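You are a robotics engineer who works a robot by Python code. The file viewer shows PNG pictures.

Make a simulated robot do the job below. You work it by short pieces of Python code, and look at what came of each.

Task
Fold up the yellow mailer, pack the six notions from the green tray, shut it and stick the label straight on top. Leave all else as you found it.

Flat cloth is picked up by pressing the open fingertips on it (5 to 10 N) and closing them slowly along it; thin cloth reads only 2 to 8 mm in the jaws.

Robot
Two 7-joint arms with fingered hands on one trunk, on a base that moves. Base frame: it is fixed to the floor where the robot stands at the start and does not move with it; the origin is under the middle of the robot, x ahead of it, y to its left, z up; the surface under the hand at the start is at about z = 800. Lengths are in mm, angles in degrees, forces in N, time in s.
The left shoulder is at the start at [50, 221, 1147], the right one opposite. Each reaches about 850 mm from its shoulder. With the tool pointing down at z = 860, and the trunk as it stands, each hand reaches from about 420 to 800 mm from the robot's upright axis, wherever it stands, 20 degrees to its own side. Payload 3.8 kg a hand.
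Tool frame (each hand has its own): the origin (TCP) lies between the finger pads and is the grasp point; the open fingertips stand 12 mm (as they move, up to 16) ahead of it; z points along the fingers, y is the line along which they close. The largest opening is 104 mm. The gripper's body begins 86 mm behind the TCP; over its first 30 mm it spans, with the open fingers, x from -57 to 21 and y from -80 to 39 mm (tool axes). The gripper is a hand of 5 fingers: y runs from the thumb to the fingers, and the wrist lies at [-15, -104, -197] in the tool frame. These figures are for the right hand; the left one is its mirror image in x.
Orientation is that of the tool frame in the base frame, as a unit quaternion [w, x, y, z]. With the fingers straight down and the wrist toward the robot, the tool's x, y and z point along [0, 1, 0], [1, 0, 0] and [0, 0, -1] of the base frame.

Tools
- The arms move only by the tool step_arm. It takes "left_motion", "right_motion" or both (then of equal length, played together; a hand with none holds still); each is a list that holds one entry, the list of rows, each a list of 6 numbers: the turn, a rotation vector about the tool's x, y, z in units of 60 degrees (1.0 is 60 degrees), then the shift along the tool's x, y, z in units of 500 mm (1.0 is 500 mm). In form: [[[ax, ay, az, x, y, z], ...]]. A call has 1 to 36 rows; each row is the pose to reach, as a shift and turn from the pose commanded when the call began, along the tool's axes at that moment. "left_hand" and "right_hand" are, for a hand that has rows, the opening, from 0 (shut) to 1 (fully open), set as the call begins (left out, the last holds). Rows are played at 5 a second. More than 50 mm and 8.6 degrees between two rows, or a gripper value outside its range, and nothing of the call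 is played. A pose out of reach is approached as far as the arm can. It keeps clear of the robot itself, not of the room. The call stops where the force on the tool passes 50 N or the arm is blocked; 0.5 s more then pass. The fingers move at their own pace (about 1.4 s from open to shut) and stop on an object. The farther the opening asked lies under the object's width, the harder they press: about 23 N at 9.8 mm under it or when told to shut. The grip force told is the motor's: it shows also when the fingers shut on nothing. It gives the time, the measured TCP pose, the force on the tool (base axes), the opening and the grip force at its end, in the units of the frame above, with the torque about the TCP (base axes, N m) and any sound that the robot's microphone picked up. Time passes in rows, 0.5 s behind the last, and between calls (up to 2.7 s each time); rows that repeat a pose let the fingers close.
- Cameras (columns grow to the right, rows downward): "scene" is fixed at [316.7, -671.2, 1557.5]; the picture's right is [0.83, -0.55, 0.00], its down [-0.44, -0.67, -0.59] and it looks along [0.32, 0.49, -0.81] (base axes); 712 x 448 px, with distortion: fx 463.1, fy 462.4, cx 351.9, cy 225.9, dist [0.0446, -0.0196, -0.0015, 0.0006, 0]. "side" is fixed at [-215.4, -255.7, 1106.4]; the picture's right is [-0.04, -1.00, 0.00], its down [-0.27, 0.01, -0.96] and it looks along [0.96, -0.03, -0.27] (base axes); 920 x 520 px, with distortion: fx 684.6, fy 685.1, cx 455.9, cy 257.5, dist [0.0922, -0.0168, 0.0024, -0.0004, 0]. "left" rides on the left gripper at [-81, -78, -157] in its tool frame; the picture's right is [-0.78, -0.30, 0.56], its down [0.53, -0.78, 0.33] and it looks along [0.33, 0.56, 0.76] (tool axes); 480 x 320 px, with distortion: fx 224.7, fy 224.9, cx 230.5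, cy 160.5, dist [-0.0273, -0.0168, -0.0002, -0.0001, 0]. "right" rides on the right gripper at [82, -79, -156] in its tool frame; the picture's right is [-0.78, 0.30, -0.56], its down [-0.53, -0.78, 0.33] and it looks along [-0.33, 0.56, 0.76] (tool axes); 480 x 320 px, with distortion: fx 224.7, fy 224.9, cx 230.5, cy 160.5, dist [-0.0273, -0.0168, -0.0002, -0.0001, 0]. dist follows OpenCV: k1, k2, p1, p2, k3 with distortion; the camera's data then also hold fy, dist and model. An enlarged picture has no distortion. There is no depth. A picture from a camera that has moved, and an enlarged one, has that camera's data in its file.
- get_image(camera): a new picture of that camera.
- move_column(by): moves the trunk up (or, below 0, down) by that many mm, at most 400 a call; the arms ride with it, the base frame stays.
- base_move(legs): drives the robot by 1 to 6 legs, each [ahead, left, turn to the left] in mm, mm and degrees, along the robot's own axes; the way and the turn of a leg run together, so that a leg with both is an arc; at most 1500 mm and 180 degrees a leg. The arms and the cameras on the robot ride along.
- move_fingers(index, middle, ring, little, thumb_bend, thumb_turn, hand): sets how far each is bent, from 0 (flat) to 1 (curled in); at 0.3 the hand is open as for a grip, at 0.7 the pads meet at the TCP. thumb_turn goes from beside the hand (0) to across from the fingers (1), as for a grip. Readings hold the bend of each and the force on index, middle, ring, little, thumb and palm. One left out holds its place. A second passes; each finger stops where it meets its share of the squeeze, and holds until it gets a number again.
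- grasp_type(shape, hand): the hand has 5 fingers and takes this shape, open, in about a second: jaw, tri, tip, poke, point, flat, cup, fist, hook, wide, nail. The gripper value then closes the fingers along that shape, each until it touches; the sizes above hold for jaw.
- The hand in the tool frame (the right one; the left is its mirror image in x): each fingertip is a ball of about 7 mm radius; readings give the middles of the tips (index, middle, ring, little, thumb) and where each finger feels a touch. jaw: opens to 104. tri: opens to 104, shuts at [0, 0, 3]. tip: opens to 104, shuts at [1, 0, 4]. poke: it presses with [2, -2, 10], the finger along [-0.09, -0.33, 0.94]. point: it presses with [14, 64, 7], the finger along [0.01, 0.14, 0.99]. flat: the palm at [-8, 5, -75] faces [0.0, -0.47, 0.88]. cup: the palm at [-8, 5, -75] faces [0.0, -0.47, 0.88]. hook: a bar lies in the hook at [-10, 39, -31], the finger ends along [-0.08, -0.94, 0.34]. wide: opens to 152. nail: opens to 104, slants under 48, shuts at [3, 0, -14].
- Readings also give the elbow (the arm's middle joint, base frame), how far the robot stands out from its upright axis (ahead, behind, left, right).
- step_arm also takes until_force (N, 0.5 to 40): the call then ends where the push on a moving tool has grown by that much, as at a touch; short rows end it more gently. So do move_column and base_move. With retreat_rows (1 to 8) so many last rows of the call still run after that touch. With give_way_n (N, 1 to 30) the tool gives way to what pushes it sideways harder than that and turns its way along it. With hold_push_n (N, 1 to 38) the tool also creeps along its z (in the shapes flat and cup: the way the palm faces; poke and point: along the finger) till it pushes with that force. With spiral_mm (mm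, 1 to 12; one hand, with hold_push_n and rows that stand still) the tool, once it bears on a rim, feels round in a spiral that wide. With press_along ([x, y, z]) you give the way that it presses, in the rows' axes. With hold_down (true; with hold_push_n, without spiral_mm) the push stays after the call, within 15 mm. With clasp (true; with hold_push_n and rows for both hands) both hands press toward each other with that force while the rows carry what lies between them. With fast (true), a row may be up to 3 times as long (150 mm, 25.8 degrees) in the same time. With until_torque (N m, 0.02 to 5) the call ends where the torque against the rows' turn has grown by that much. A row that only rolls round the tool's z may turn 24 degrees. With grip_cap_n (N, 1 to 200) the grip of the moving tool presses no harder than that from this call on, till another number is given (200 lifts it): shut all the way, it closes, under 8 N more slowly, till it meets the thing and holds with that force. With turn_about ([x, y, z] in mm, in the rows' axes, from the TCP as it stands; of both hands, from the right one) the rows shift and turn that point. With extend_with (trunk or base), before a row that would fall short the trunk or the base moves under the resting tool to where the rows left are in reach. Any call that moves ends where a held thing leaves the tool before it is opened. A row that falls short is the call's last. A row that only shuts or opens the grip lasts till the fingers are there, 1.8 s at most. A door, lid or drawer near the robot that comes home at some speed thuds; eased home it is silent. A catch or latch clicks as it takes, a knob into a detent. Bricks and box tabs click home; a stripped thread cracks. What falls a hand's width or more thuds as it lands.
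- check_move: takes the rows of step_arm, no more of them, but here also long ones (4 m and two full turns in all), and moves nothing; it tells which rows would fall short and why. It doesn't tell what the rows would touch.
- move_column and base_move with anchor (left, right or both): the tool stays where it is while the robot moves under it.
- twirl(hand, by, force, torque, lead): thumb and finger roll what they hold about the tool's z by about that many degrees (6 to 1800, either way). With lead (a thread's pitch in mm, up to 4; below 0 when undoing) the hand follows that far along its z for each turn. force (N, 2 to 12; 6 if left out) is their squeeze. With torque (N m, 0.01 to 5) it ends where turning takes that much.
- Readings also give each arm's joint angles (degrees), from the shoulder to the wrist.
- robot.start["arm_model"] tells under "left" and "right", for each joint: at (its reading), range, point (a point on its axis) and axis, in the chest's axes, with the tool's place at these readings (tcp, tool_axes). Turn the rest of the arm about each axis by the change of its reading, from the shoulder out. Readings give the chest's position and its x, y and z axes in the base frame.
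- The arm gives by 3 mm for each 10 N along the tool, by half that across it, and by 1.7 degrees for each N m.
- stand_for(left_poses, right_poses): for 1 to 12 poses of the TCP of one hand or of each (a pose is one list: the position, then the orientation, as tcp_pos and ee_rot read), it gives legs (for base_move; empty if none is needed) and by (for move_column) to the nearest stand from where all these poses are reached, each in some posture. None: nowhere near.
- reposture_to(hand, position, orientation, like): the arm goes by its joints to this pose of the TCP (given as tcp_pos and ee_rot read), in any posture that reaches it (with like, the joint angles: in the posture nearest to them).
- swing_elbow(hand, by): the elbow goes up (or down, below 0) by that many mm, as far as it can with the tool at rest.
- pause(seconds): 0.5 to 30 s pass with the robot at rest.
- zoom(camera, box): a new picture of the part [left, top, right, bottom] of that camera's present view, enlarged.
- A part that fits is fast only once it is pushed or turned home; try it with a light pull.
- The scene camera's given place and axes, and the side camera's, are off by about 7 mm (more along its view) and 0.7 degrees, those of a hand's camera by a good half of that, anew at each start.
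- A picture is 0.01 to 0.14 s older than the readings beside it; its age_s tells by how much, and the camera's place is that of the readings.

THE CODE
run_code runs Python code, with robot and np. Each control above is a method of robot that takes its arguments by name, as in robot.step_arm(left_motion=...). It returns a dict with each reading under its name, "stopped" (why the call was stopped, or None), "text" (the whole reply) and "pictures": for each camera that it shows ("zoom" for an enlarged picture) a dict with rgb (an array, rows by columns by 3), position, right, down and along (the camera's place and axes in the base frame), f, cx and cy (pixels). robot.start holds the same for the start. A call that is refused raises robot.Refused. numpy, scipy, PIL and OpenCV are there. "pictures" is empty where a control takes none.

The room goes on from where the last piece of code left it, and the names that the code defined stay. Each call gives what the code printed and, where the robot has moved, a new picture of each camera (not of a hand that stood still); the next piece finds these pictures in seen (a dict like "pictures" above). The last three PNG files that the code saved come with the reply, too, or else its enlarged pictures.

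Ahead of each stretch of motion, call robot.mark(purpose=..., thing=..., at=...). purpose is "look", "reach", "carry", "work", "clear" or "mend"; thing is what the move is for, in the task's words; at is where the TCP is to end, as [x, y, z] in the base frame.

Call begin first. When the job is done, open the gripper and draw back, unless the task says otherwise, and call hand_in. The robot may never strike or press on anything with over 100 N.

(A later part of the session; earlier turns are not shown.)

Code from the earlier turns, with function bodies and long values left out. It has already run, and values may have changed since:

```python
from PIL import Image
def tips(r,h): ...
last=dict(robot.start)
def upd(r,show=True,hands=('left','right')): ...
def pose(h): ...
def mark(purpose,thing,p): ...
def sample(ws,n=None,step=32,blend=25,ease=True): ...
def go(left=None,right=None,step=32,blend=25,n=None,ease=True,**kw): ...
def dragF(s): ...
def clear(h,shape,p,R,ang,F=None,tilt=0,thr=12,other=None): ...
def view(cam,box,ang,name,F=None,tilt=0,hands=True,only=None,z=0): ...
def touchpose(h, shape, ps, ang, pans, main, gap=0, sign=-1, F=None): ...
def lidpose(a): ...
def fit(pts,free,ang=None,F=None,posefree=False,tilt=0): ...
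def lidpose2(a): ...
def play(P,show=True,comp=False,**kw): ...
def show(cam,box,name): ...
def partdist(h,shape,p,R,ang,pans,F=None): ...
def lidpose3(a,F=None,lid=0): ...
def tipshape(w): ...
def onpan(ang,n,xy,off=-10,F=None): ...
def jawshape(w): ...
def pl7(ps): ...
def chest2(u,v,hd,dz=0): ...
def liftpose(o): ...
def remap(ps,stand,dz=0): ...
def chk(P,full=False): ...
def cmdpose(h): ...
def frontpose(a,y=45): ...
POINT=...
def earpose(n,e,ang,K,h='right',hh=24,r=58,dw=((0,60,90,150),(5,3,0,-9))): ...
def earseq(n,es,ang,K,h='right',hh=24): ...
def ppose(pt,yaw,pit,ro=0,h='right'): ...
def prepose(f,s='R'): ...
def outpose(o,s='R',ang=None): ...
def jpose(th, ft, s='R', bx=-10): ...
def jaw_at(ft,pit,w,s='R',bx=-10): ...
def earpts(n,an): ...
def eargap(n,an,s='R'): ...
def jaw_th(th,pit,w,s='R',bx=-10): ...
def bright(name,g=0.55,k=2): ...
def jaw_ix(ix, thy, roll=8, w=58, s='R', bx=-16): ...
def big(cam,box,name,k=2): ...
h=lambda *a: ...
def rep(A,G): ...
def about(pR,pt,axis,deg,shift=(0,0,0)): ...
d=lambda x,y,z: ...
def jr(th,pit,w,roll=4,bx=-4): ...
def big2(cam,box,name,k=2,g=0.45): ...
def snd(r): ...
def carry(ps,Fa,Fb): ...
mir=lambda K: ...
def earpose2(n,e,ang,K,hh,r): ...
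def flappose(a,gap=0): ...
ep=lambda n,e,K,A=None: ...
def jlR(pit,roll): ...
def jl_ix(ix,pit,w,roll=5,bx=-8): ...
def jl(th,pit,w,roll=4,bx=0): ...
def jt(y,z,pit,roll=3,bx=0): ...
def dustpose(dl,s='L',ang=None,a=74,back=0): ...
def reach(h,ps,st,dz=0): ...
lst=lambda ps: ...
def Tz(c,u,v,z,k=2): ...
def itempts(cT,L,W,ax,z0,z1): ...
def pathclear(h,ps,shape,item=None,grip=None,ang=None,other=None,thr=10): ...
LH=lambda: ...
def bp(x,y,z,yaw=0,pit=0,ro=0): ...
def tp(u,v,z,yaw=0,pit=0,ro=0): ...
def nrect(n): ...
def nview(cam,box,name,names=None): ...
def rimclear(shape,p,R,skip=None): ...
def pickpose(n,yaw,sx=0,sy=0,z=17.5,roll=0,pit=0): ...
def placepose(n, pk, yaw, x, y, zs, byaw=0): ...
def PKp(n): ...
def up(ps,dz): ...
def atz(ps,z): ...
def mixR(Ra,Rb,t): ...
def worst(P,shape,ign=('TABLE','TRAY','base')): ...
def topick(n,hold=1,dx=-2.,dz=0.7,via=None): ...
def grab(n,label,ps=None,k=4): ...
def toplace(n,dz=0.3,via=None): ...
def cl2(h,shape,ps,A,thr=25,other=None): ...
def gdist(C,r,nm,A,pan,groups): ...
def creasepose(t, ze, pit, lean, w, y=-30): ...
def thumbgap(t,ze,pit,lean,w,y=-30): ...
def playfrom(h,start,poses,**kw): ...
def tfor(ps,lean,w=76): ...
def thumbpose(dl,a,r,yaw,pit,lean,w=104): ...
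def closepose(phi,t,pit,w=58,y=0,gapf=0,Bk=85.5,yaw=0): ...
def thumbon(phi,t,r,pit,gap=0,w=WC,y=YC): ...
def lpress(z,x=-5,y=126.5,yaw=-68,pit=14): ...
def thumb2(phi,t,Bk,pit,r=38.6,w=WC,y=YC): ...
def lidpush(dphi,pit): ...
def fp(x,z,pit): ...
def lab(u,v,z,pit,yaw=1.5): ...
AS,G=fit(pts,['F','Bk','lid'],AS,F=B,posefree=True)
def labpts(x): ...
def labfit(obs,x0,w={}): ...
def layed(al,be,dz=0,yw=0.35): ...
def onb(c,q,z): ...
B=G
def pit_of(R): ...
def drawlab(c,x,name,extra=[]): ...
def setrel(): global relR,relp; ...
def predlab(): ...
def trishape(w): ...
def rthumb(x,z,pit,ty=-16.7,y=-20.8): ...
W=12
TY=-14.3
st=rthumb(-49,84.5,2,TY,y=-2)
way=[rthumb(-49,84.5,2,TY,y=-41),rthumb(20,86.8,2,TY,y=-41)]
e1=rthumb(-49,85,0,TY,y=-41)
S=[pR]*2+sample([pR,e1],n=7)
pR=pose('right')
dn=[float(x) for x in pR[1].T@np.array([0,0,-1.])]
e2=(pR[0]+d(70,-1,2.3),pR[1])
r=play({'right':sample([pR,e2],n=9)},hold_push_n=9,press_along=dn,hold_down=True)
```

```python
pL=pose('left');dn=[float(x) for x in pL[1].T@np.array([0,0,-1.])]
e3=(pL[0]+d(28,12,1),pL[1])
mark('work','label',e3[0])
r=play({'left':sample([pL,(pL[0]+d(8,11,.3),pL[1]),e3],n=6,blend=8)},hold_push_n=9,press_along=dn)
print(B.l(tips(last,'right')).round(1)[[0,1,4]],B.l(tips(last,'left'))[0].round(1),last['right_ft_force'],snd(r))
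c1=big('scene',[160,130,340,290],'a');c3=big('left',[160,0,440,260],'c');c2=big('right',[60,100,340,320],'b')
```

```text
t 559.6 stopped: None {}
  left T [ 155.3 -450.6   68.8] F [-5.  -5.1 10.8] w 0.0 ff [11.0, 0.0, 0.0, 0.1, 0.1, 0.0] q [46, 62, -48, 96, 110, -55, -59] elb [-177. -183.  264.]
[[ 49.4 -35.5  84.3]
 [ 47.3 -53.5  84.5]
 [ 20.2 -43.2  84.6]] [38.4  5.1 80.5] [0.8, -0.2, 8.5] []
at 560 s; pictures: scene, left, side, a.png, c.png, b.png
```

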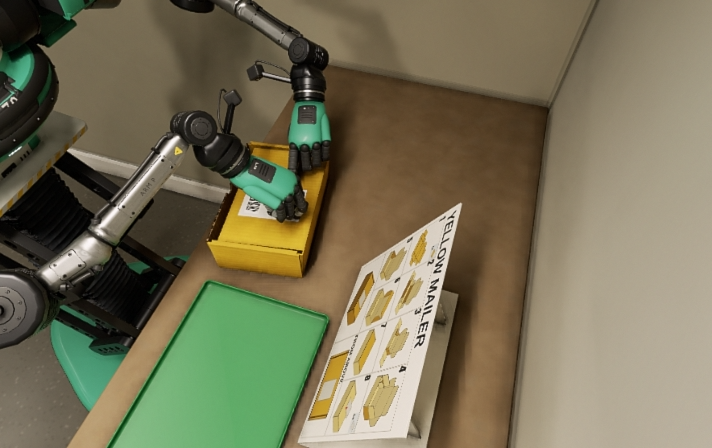

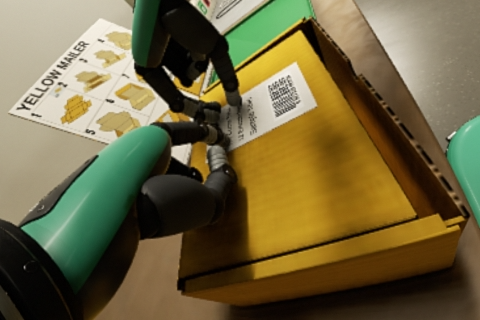

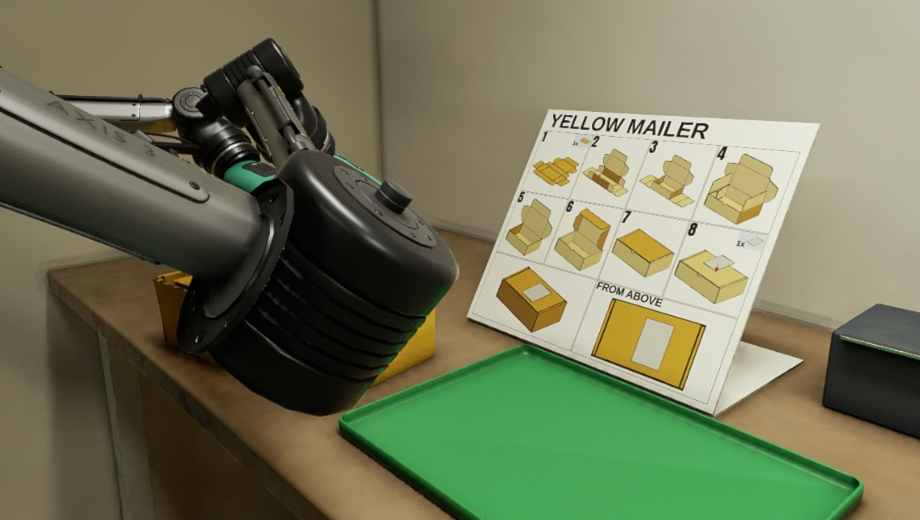

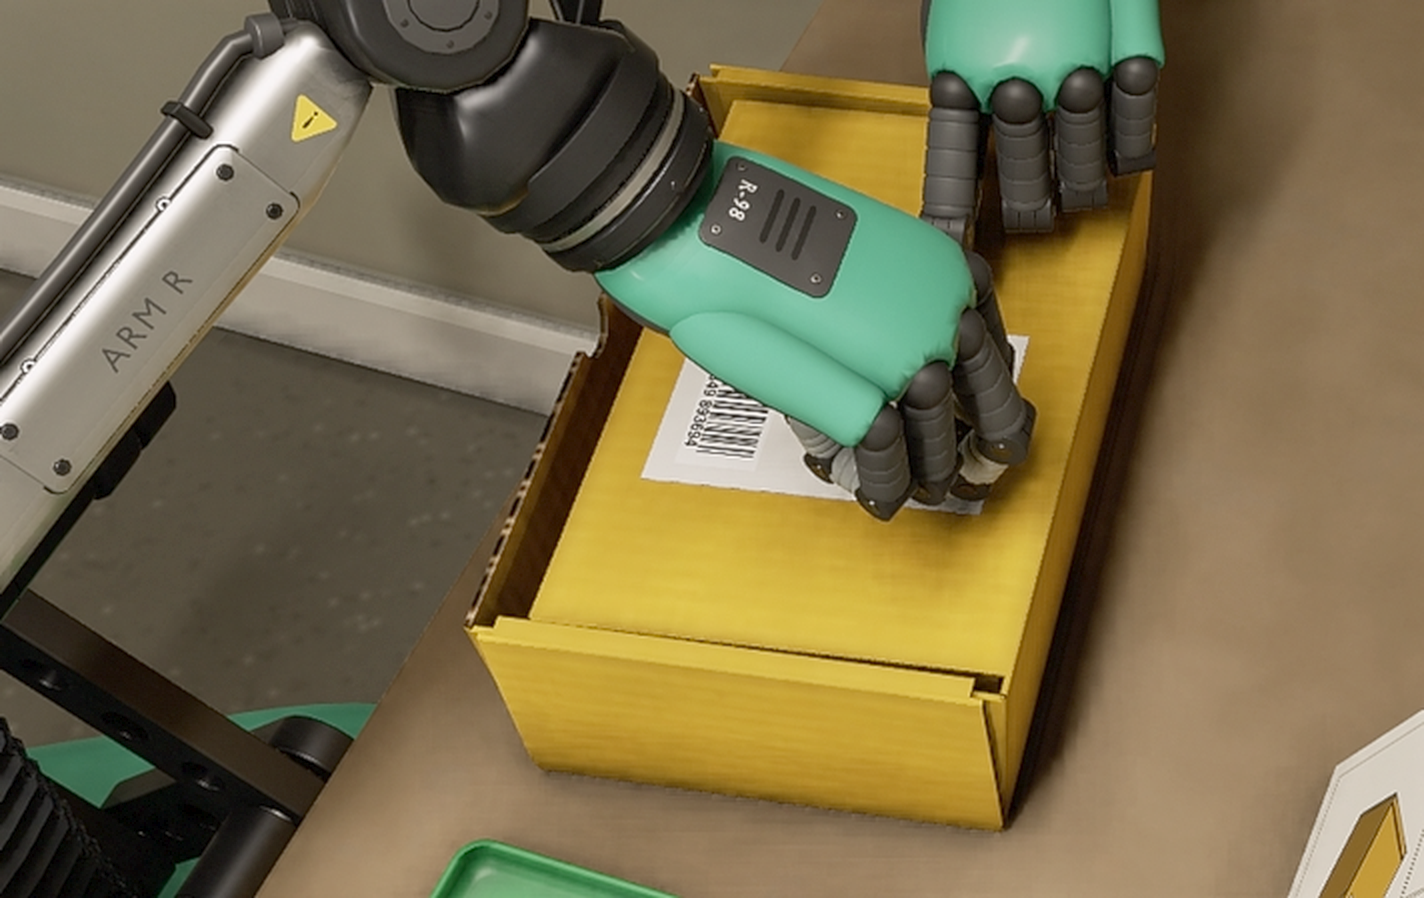

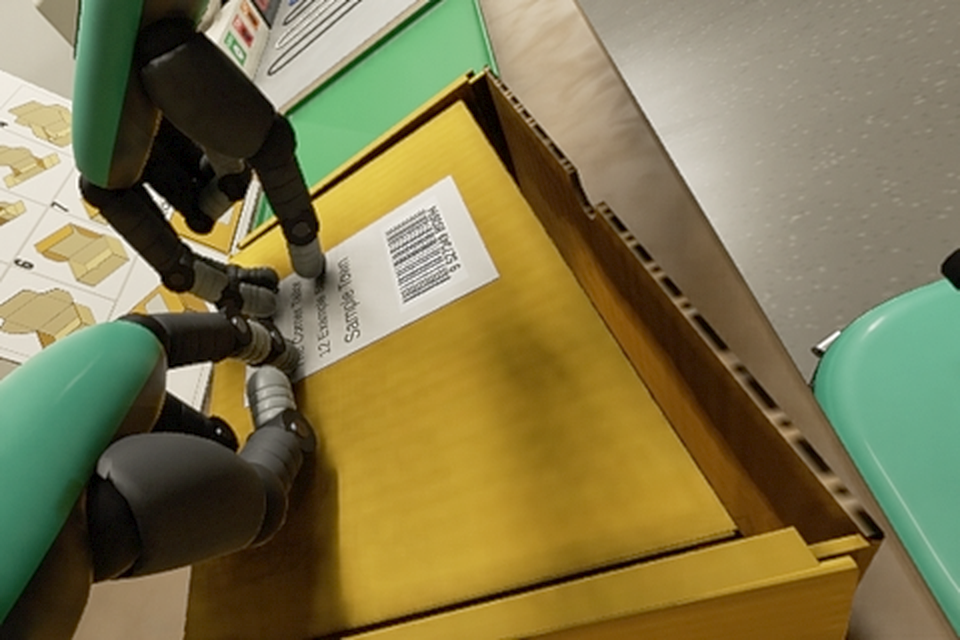

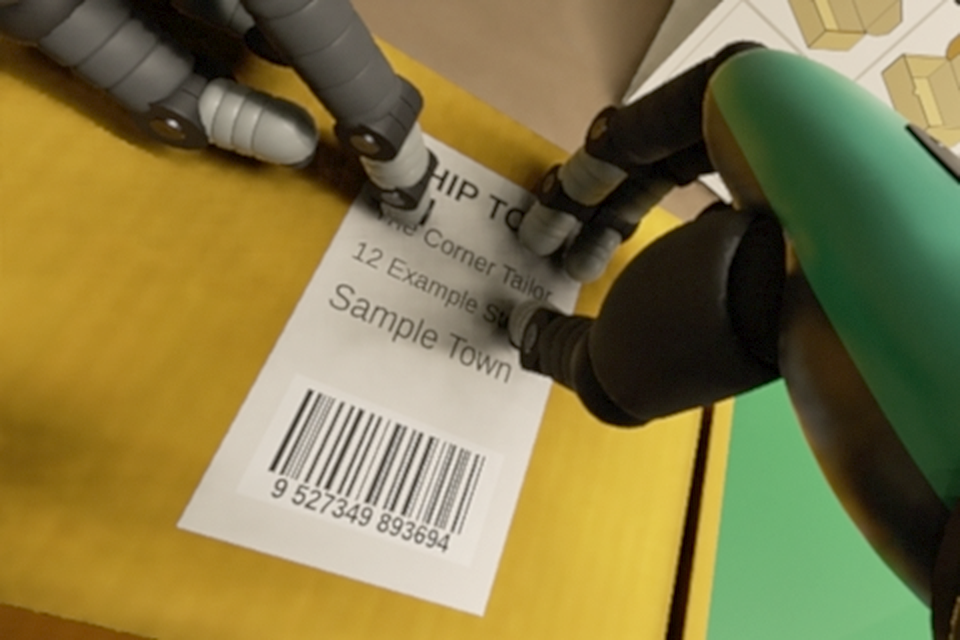

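```python
pL=pose('left');pR=pose('right')
eL=(pL[0]+d(-22,-2,-.6),pL[1]);eR=(pR[0]+d(-13,0,-.6),pR[1])
mark('mend','yellow mailer lid',eR[0])
r=play({'left':sample([pL,eL],n=6),'right':sample([pR,eR],n=6)})
print(B.l(tips(last,'right')).round(1)[[0,1,4]],B.l(tips(last,'left'))[0].round(1),snd(r))
c1=big('scene',[160,130,340,290],'a');c3=big('left',[160,0,480,300],'c');c2=big('right',[60,100,340,320],'b')
```

```text
t 561.3 stopped: None {}
  left T [ 141.3 -454.    68.2] F [ 2.8 -1.4 12.3] w 96.1 ff [11.5, 0.0, 0.1, 0.0, 0.0, 0.2] q [43, 66, -48, 102, 110, -51, -57] elb [-192. -169.  269.]
  right T [ 153.6 -563.9   90.7] F [ 2.3 -0.1  9.1] w 13.4 ff [1.0, 8.9, 0.1, 0.0, 0.0, 0.0] q [60, 11, -67, 99, 22, -90, 64] elb [ -55. -900.  203.]
[[ 37.1 -36.5  84.9]
 [ 35.8 -54.   84. ]
 [ 10.7 -44.2  84.5]] [32.1  4.8 80.3] []
at 561 s; pictures: scene, right, left, side, a.png, c.png, b.png
```

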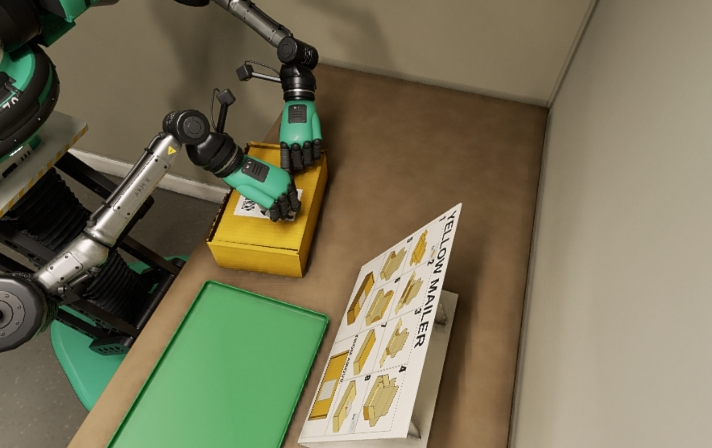

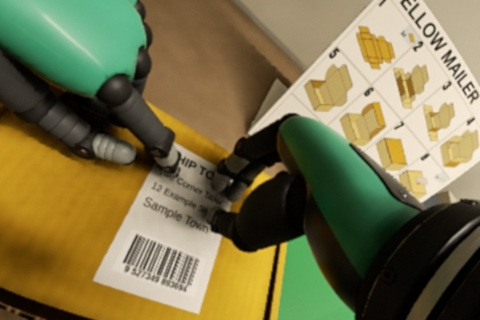

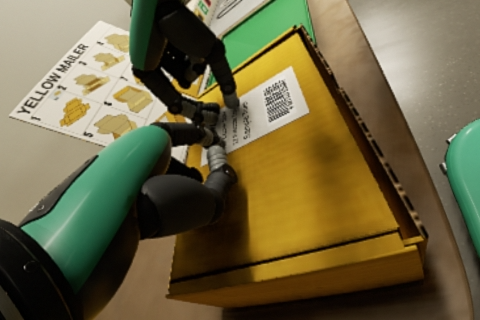

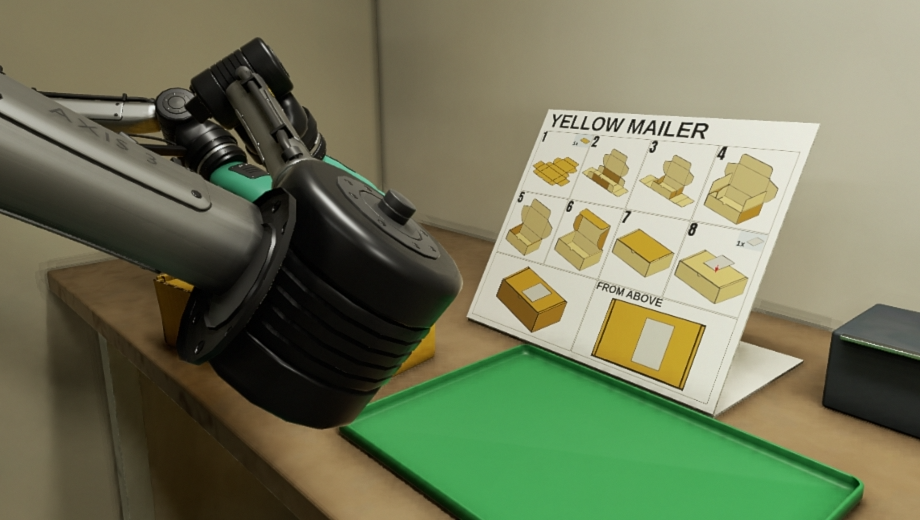

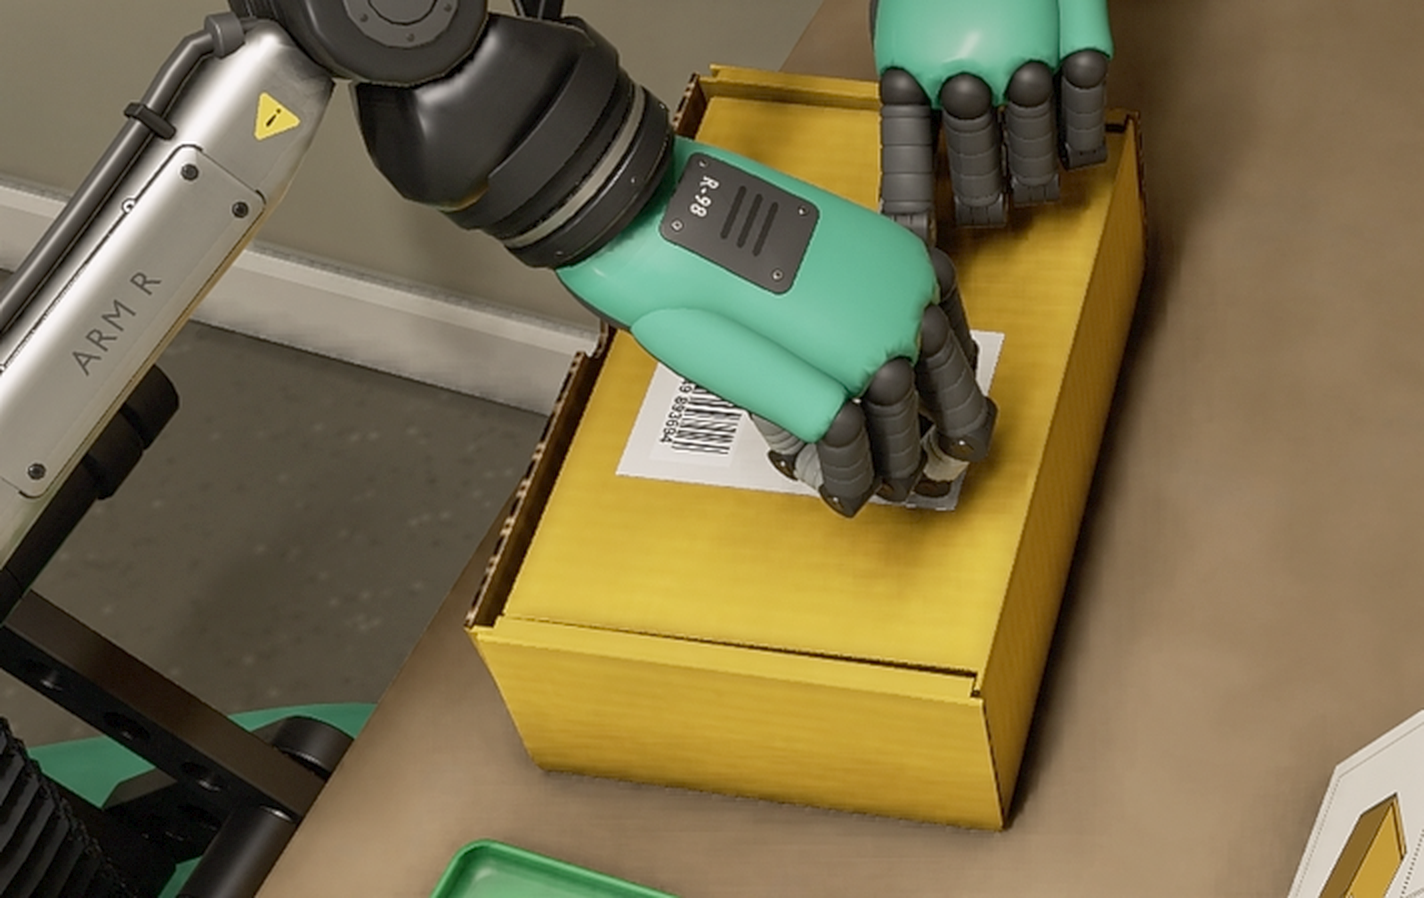

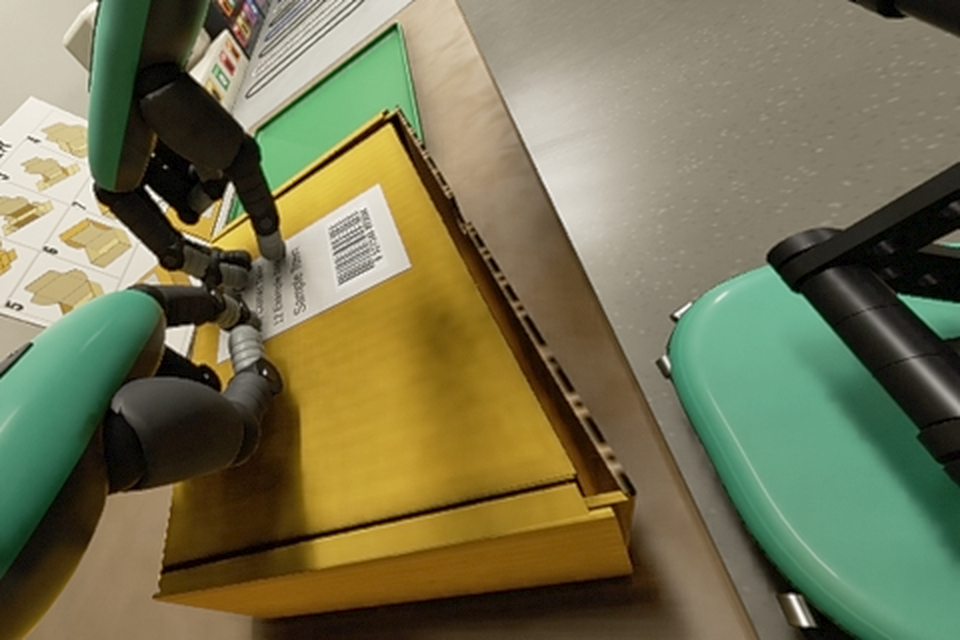

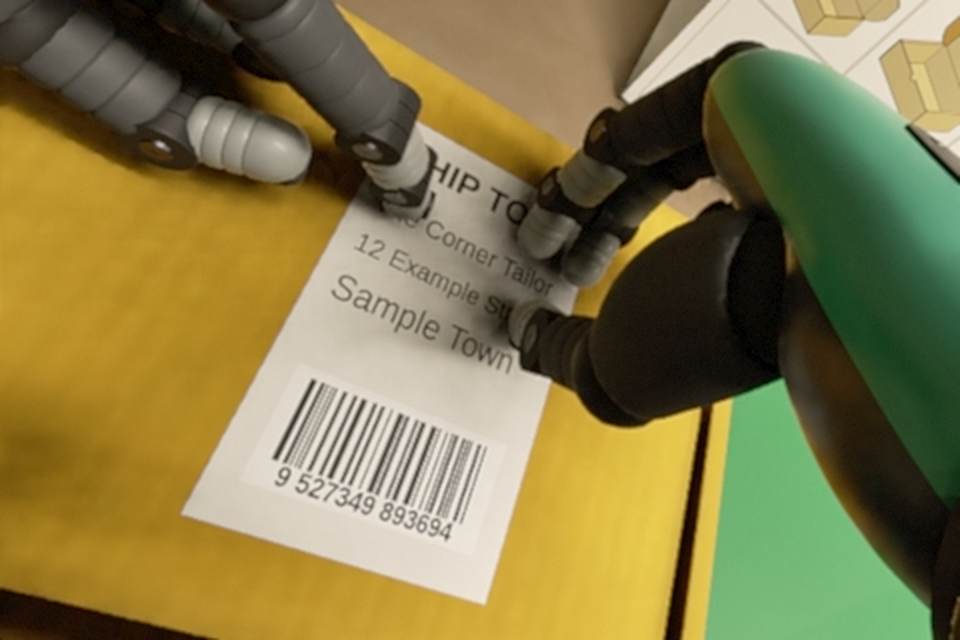

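```python
pL=pose('left');pR=pose('right')
fR=tp(110,-740,235,5,14,0);fL=tp(110,-310,200,-55,14,0)
uL=(pL[0]+d(1,3,36),pL[1]);uR=(pR[0]+d(1,-2,36),pR[1])
chk({'left':[uL,(uL[0]+d(-5,50,45),uL[1]),fL],'right':[uR,(uR[0]+d(-10,-50,55),uR[1]),fR]})
print(clear('right',jawshape(104),*fR,AS,F=B),clear('left',jawshape(104),*fL,AS,F=B))
mark('clear','label',fR[0])
r=play({'left':sample([pL,uL],n=3,ease=False),'right':sample([pR,uR],n=3,ease=False)})
print(snd(r))
c1=big('scene',[160,130,340,290],'a');c3=big('left',[160,0,480,300],'c');c2=big('right',[40,100,340,320],'b')
```

```text
every row is in reach
{} {}
t 563.0 stopped: None {}
  left T [ 139.1 -448.4   96.1] F [ 0.2 -0.3 -0.5] w 96.1 ff [0.0, 0.1, 0.0, 0.1, 0.0, 0.0] q [46, 67, -47, 104, 109, -55, -53] elb [-190. -168.  279.]
  right T [ 153.3 -565.8  121.8] F [ 0.6 -0.  -1.1] w 12.8 ff [0.1, 0.0, 0.0, 0.0, 0.0, 0.1] q [62, 10, -64, 101, 24, -94, 62] elb [ -47. -898.  214.]
[]
at 563 s; pictures: scene, right, left, side, a.png, c.png, b.png
```

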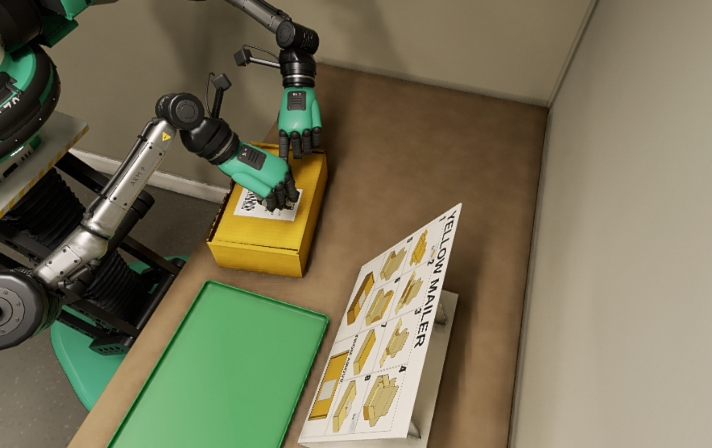

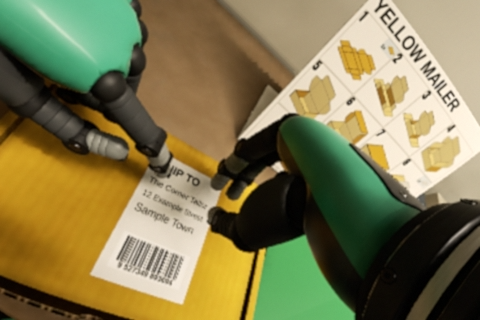

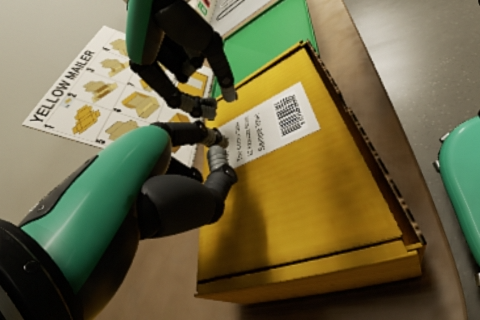

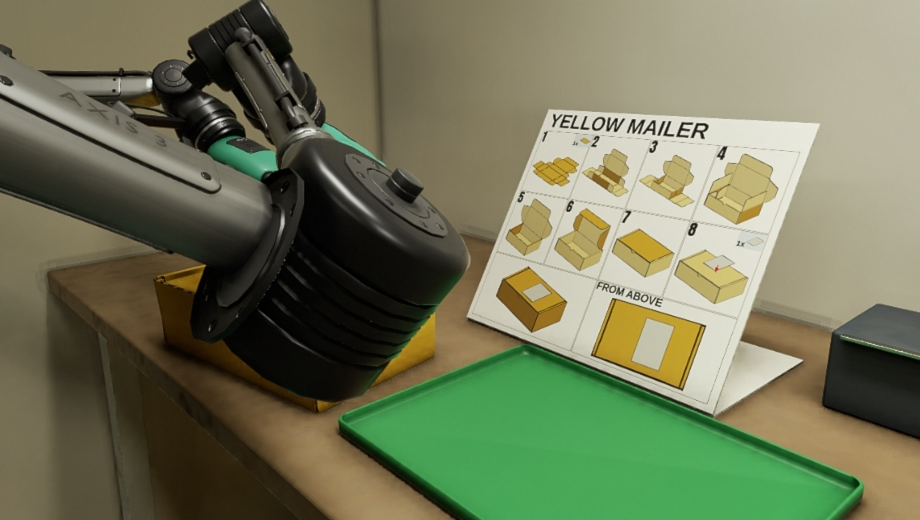

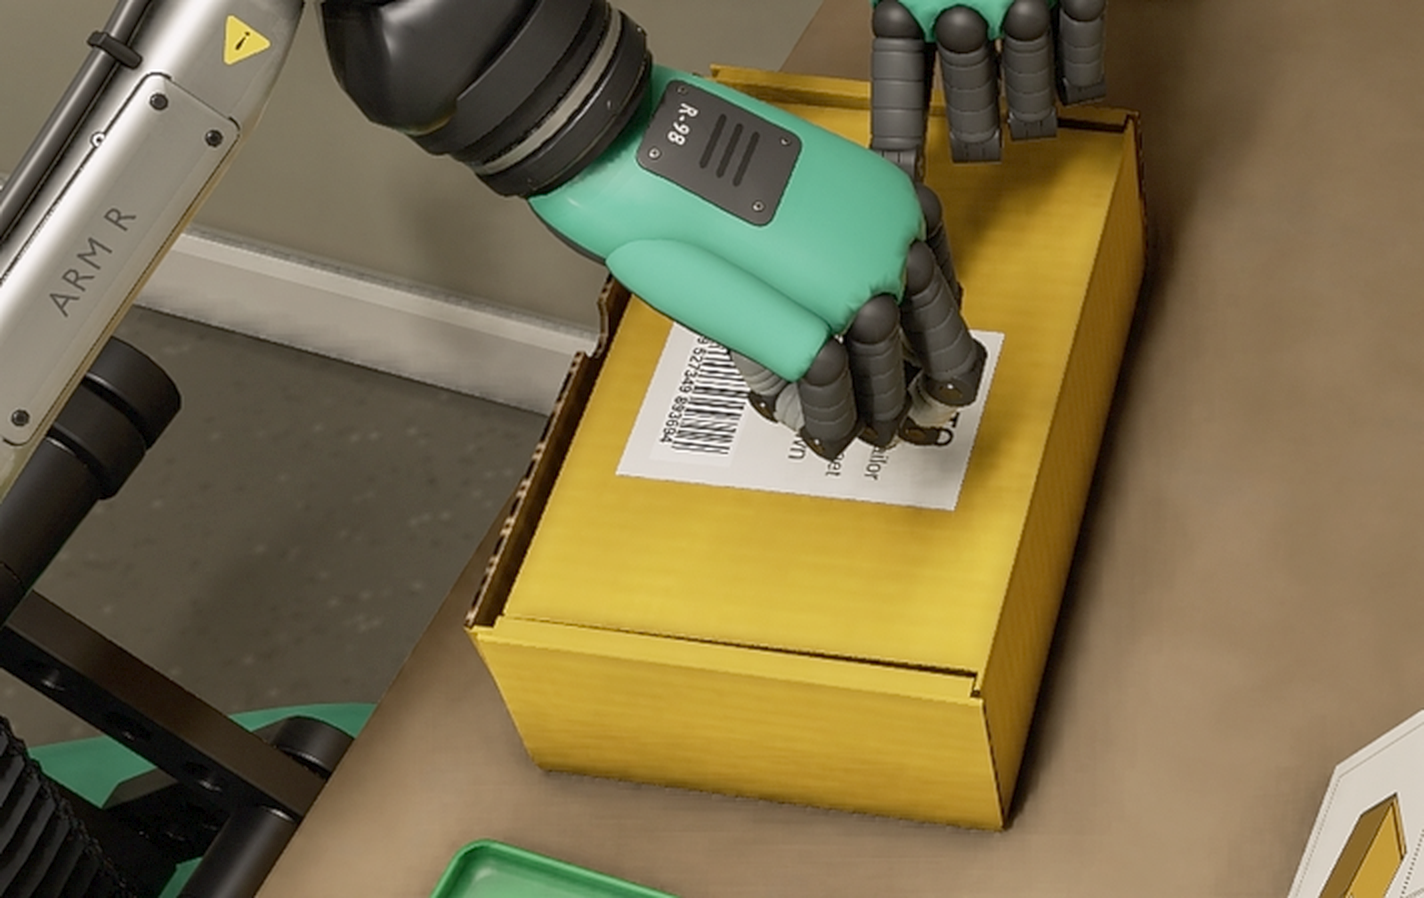

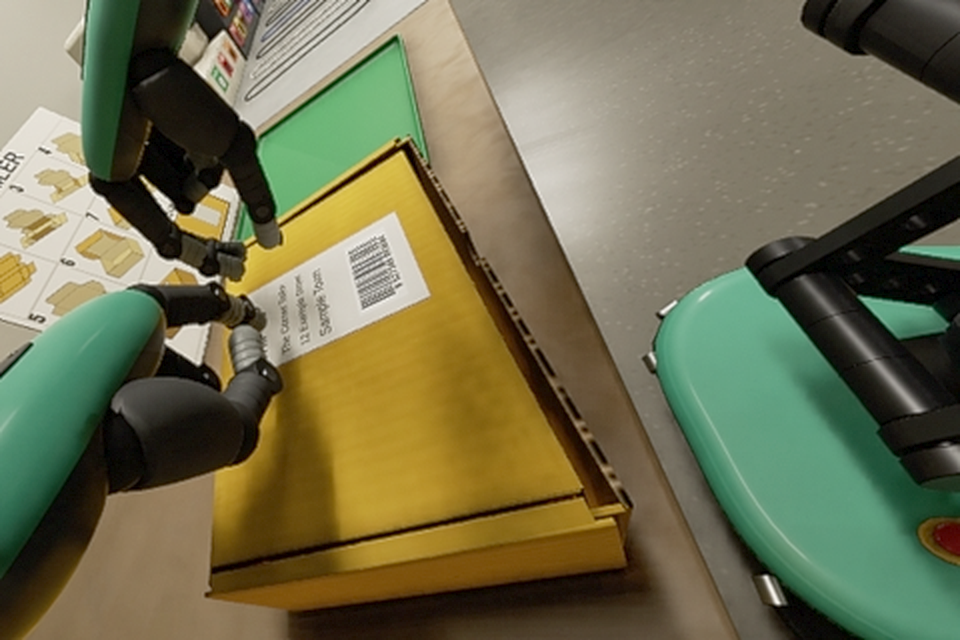

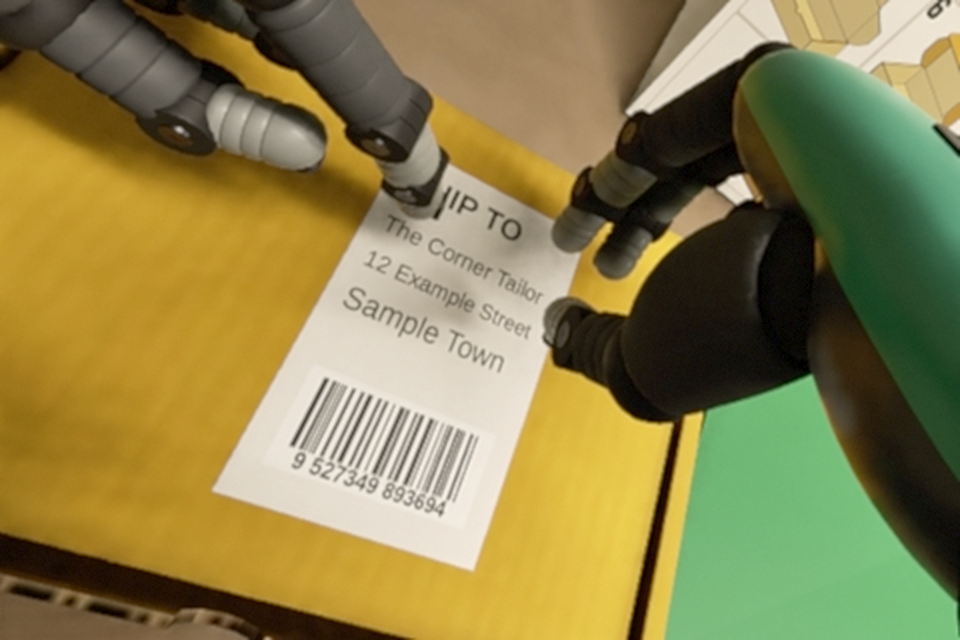

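```python
pL=pose('left');pR=pose('right')
mark('clear','yellow mailer',fR[0])
r=go(left=[(pL[0]+d(-5,50,48),pL[1]),fL],right=[(pR[0]+d(-10,-55,58),pR[1]),fR],step=36,right_hand=1,left_hand=1)
print(snd(r),last['left_shape'],last['left_bend'],last['right_bend'])
c1=big('scene',[160,130,340,290],'a');c3=big('side',[120,220,480,440],'c');c2=big('left',[100,0,480,300],'b')
```

```text
t 565.1 stopped: None {}
  left T [ 111.3 -311.2  203.1] F [-0.5 -0.5 -0.5] w 0.0 ff [0.0, 0.1, 0.0, 0.0, 0.0, 0.0] q [42, 99, -40, 108, 138, -50, -60] elb [-290. -135.  404.]
  right T [ 109.6 -740.5  232.9] F [ 0.1 -0.7 -0.4] w 98.6 ff [0.1, 0.1, 0.0, 0.1, 0.0, 0.0] q [59, 42, -48, 138, 31, -100, 60] elb [ -102. -1051.   240.]
[] point [0.28, 1.0, 1.0, 1.0, 0.98, 0.87] [0.3, 0.3, 0.95, 0.96, 0.33, 0.97]
at 565 s; pictures: scene, right, left, side, a.png, c.png, b.png
```

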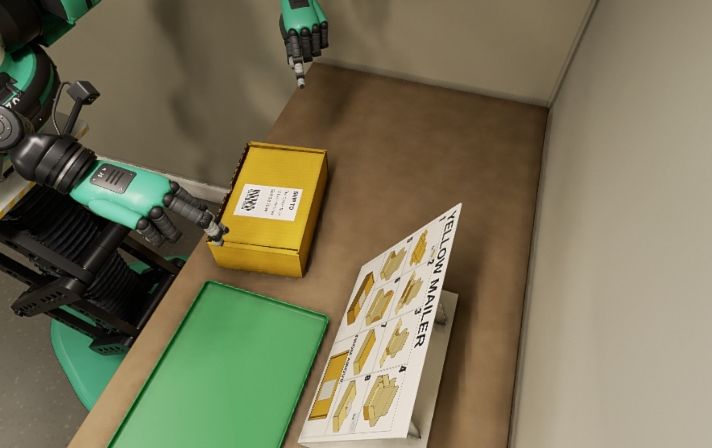

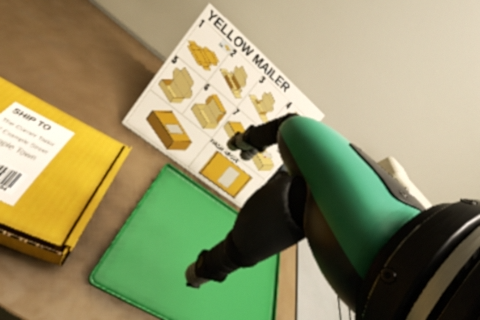

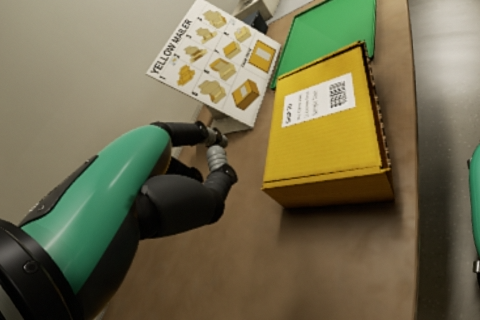

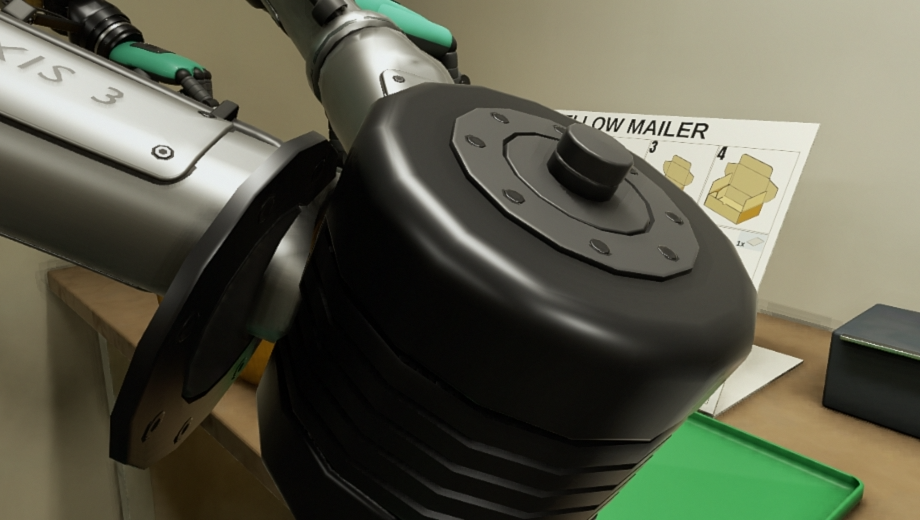

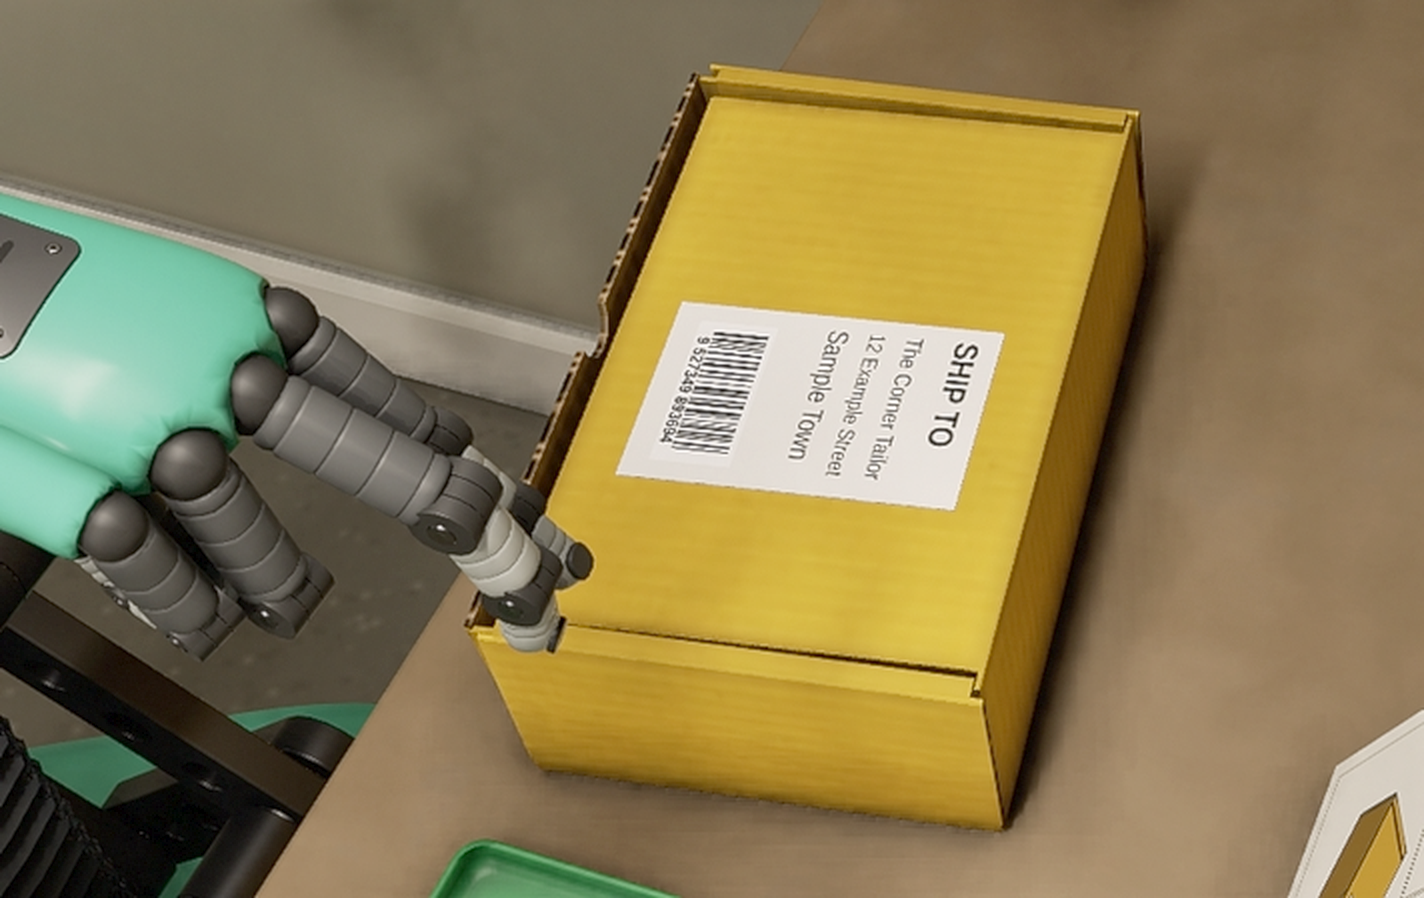

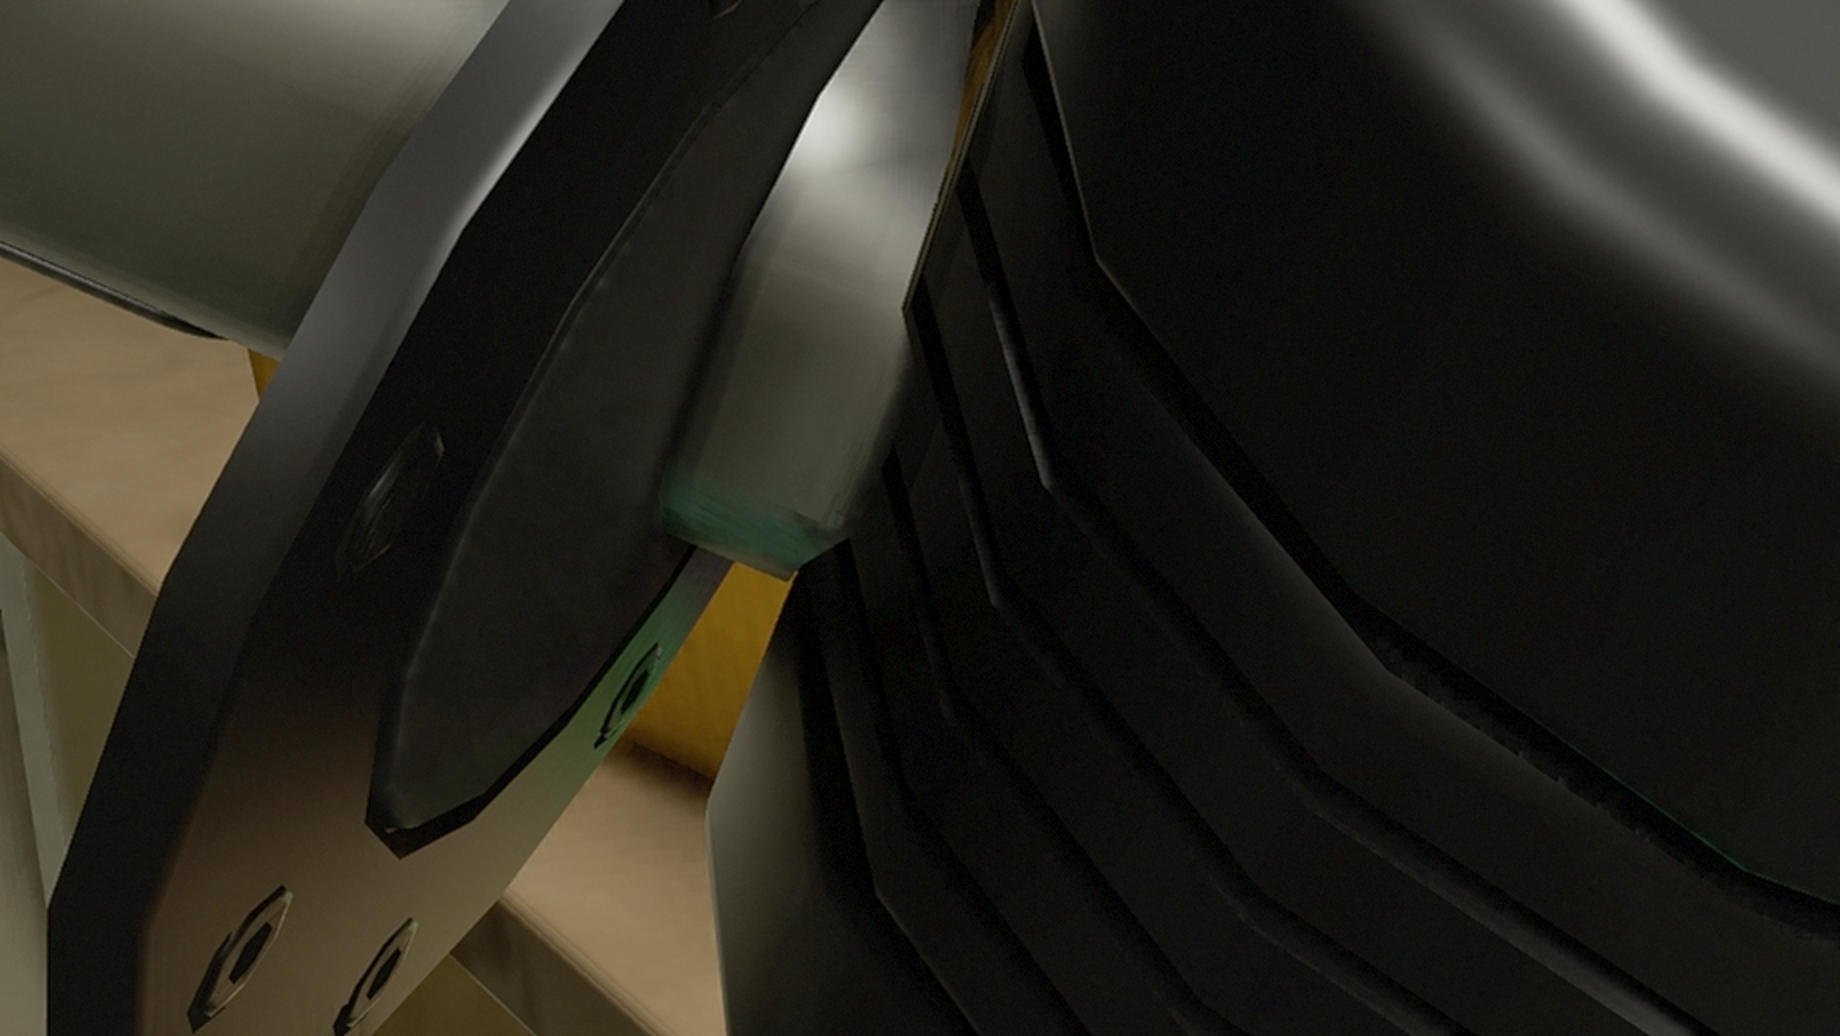

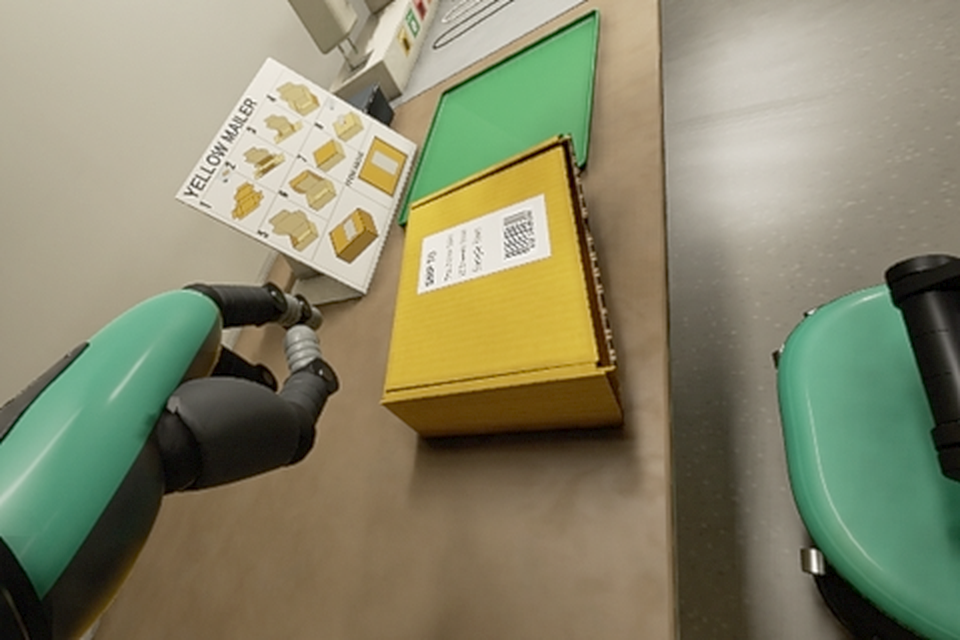

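```python
mark('clear','yellow mailer',pose('left')[0])
r=upd(robot.grasp_type(shape='jaw',hand='left'))
c1=big('scene',[160,130,340,290],'a')
Q={n:onb(c1,q,z) for n,q,z in[('FL',(682,302),73.6),('FR',(616,474),73.6),('BL',(1004,333),77.3),('BR',(955,510),77.3),('lidFL',(710,97),73),('lidBL',(1123,133),78),('lidBR',(975,674),78),('wFL',(711,66),81),('wBL',(1138,113),81)]}
for k,v in Q.items(): print(k,v.round(1))
ang=lambda a,b:np.degrees(np.arctan2(*(Q[b]-Q[a])[[1,0]]))
print('label long edges',ang('FL','BL').round(2),ang('FR','BR').round(2),'short',(ang('BR','BL')-90).round(2),(ang('FR','FL')-90).round(2),'lid back',(ang('lidBR','lidBL')-90).round(2),'lid left',ang('lidFL','lidBL').round(2))
print('centre',np.mean([Q[k] for k in('FL','FR','BL','BR')],0).round(1))
now=robot.get_image(camera='scene')['pictures']['scene']['rgb'];st0=robot.start['pictures']['scene']['rgb']
Image.fromarray(np.vstack([st0,now,(st0//2+now//2)])).save('b.png')
```

```text
t 566.0 stopped: None {}
  left T [ 110.5 -310.4  202.8] F [-0.2  1.  -0.2] w 95.0 ff [0.1, 0.0, 0.0, 0.1, 0.0, 0.0] q [42, 99, -40, 108, 138, -50, -60] elb [-288. -138.  401.]
  right T [ 109.6 -740.5  232.8] F [ 0.5  0.6 -1. ] w 98.6 ff [0.1, 0.0, 0.0, 0.1, 0.0, 0.0] q [59, 42, -48, 138, 31, -100, 60] elb [ -102. -1051.   240.]
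FL [-58.7  17.7  73.6]
FR [-58.6 -58.3  73.6]
BL [55.5 17.6 77.3]
BR [ 55.9 -58.6  77.3]
lidFL [-77.6 117.   73. ]
lidBL [ 77.8 116.8  78. ]
lidBR [  76.4 -120.    78. ]
wFL [-78.1 124.9  81. ]
wBL [ 82.  124.7  81. ]
label long edges -0.05 -0.13 short 0.32 0.03 lid back -0.34 lid left -0.09
centre [ -1.5 -20.4  75.4]
at 566 s; pictures: scene, left, side, a.png, b.png
```

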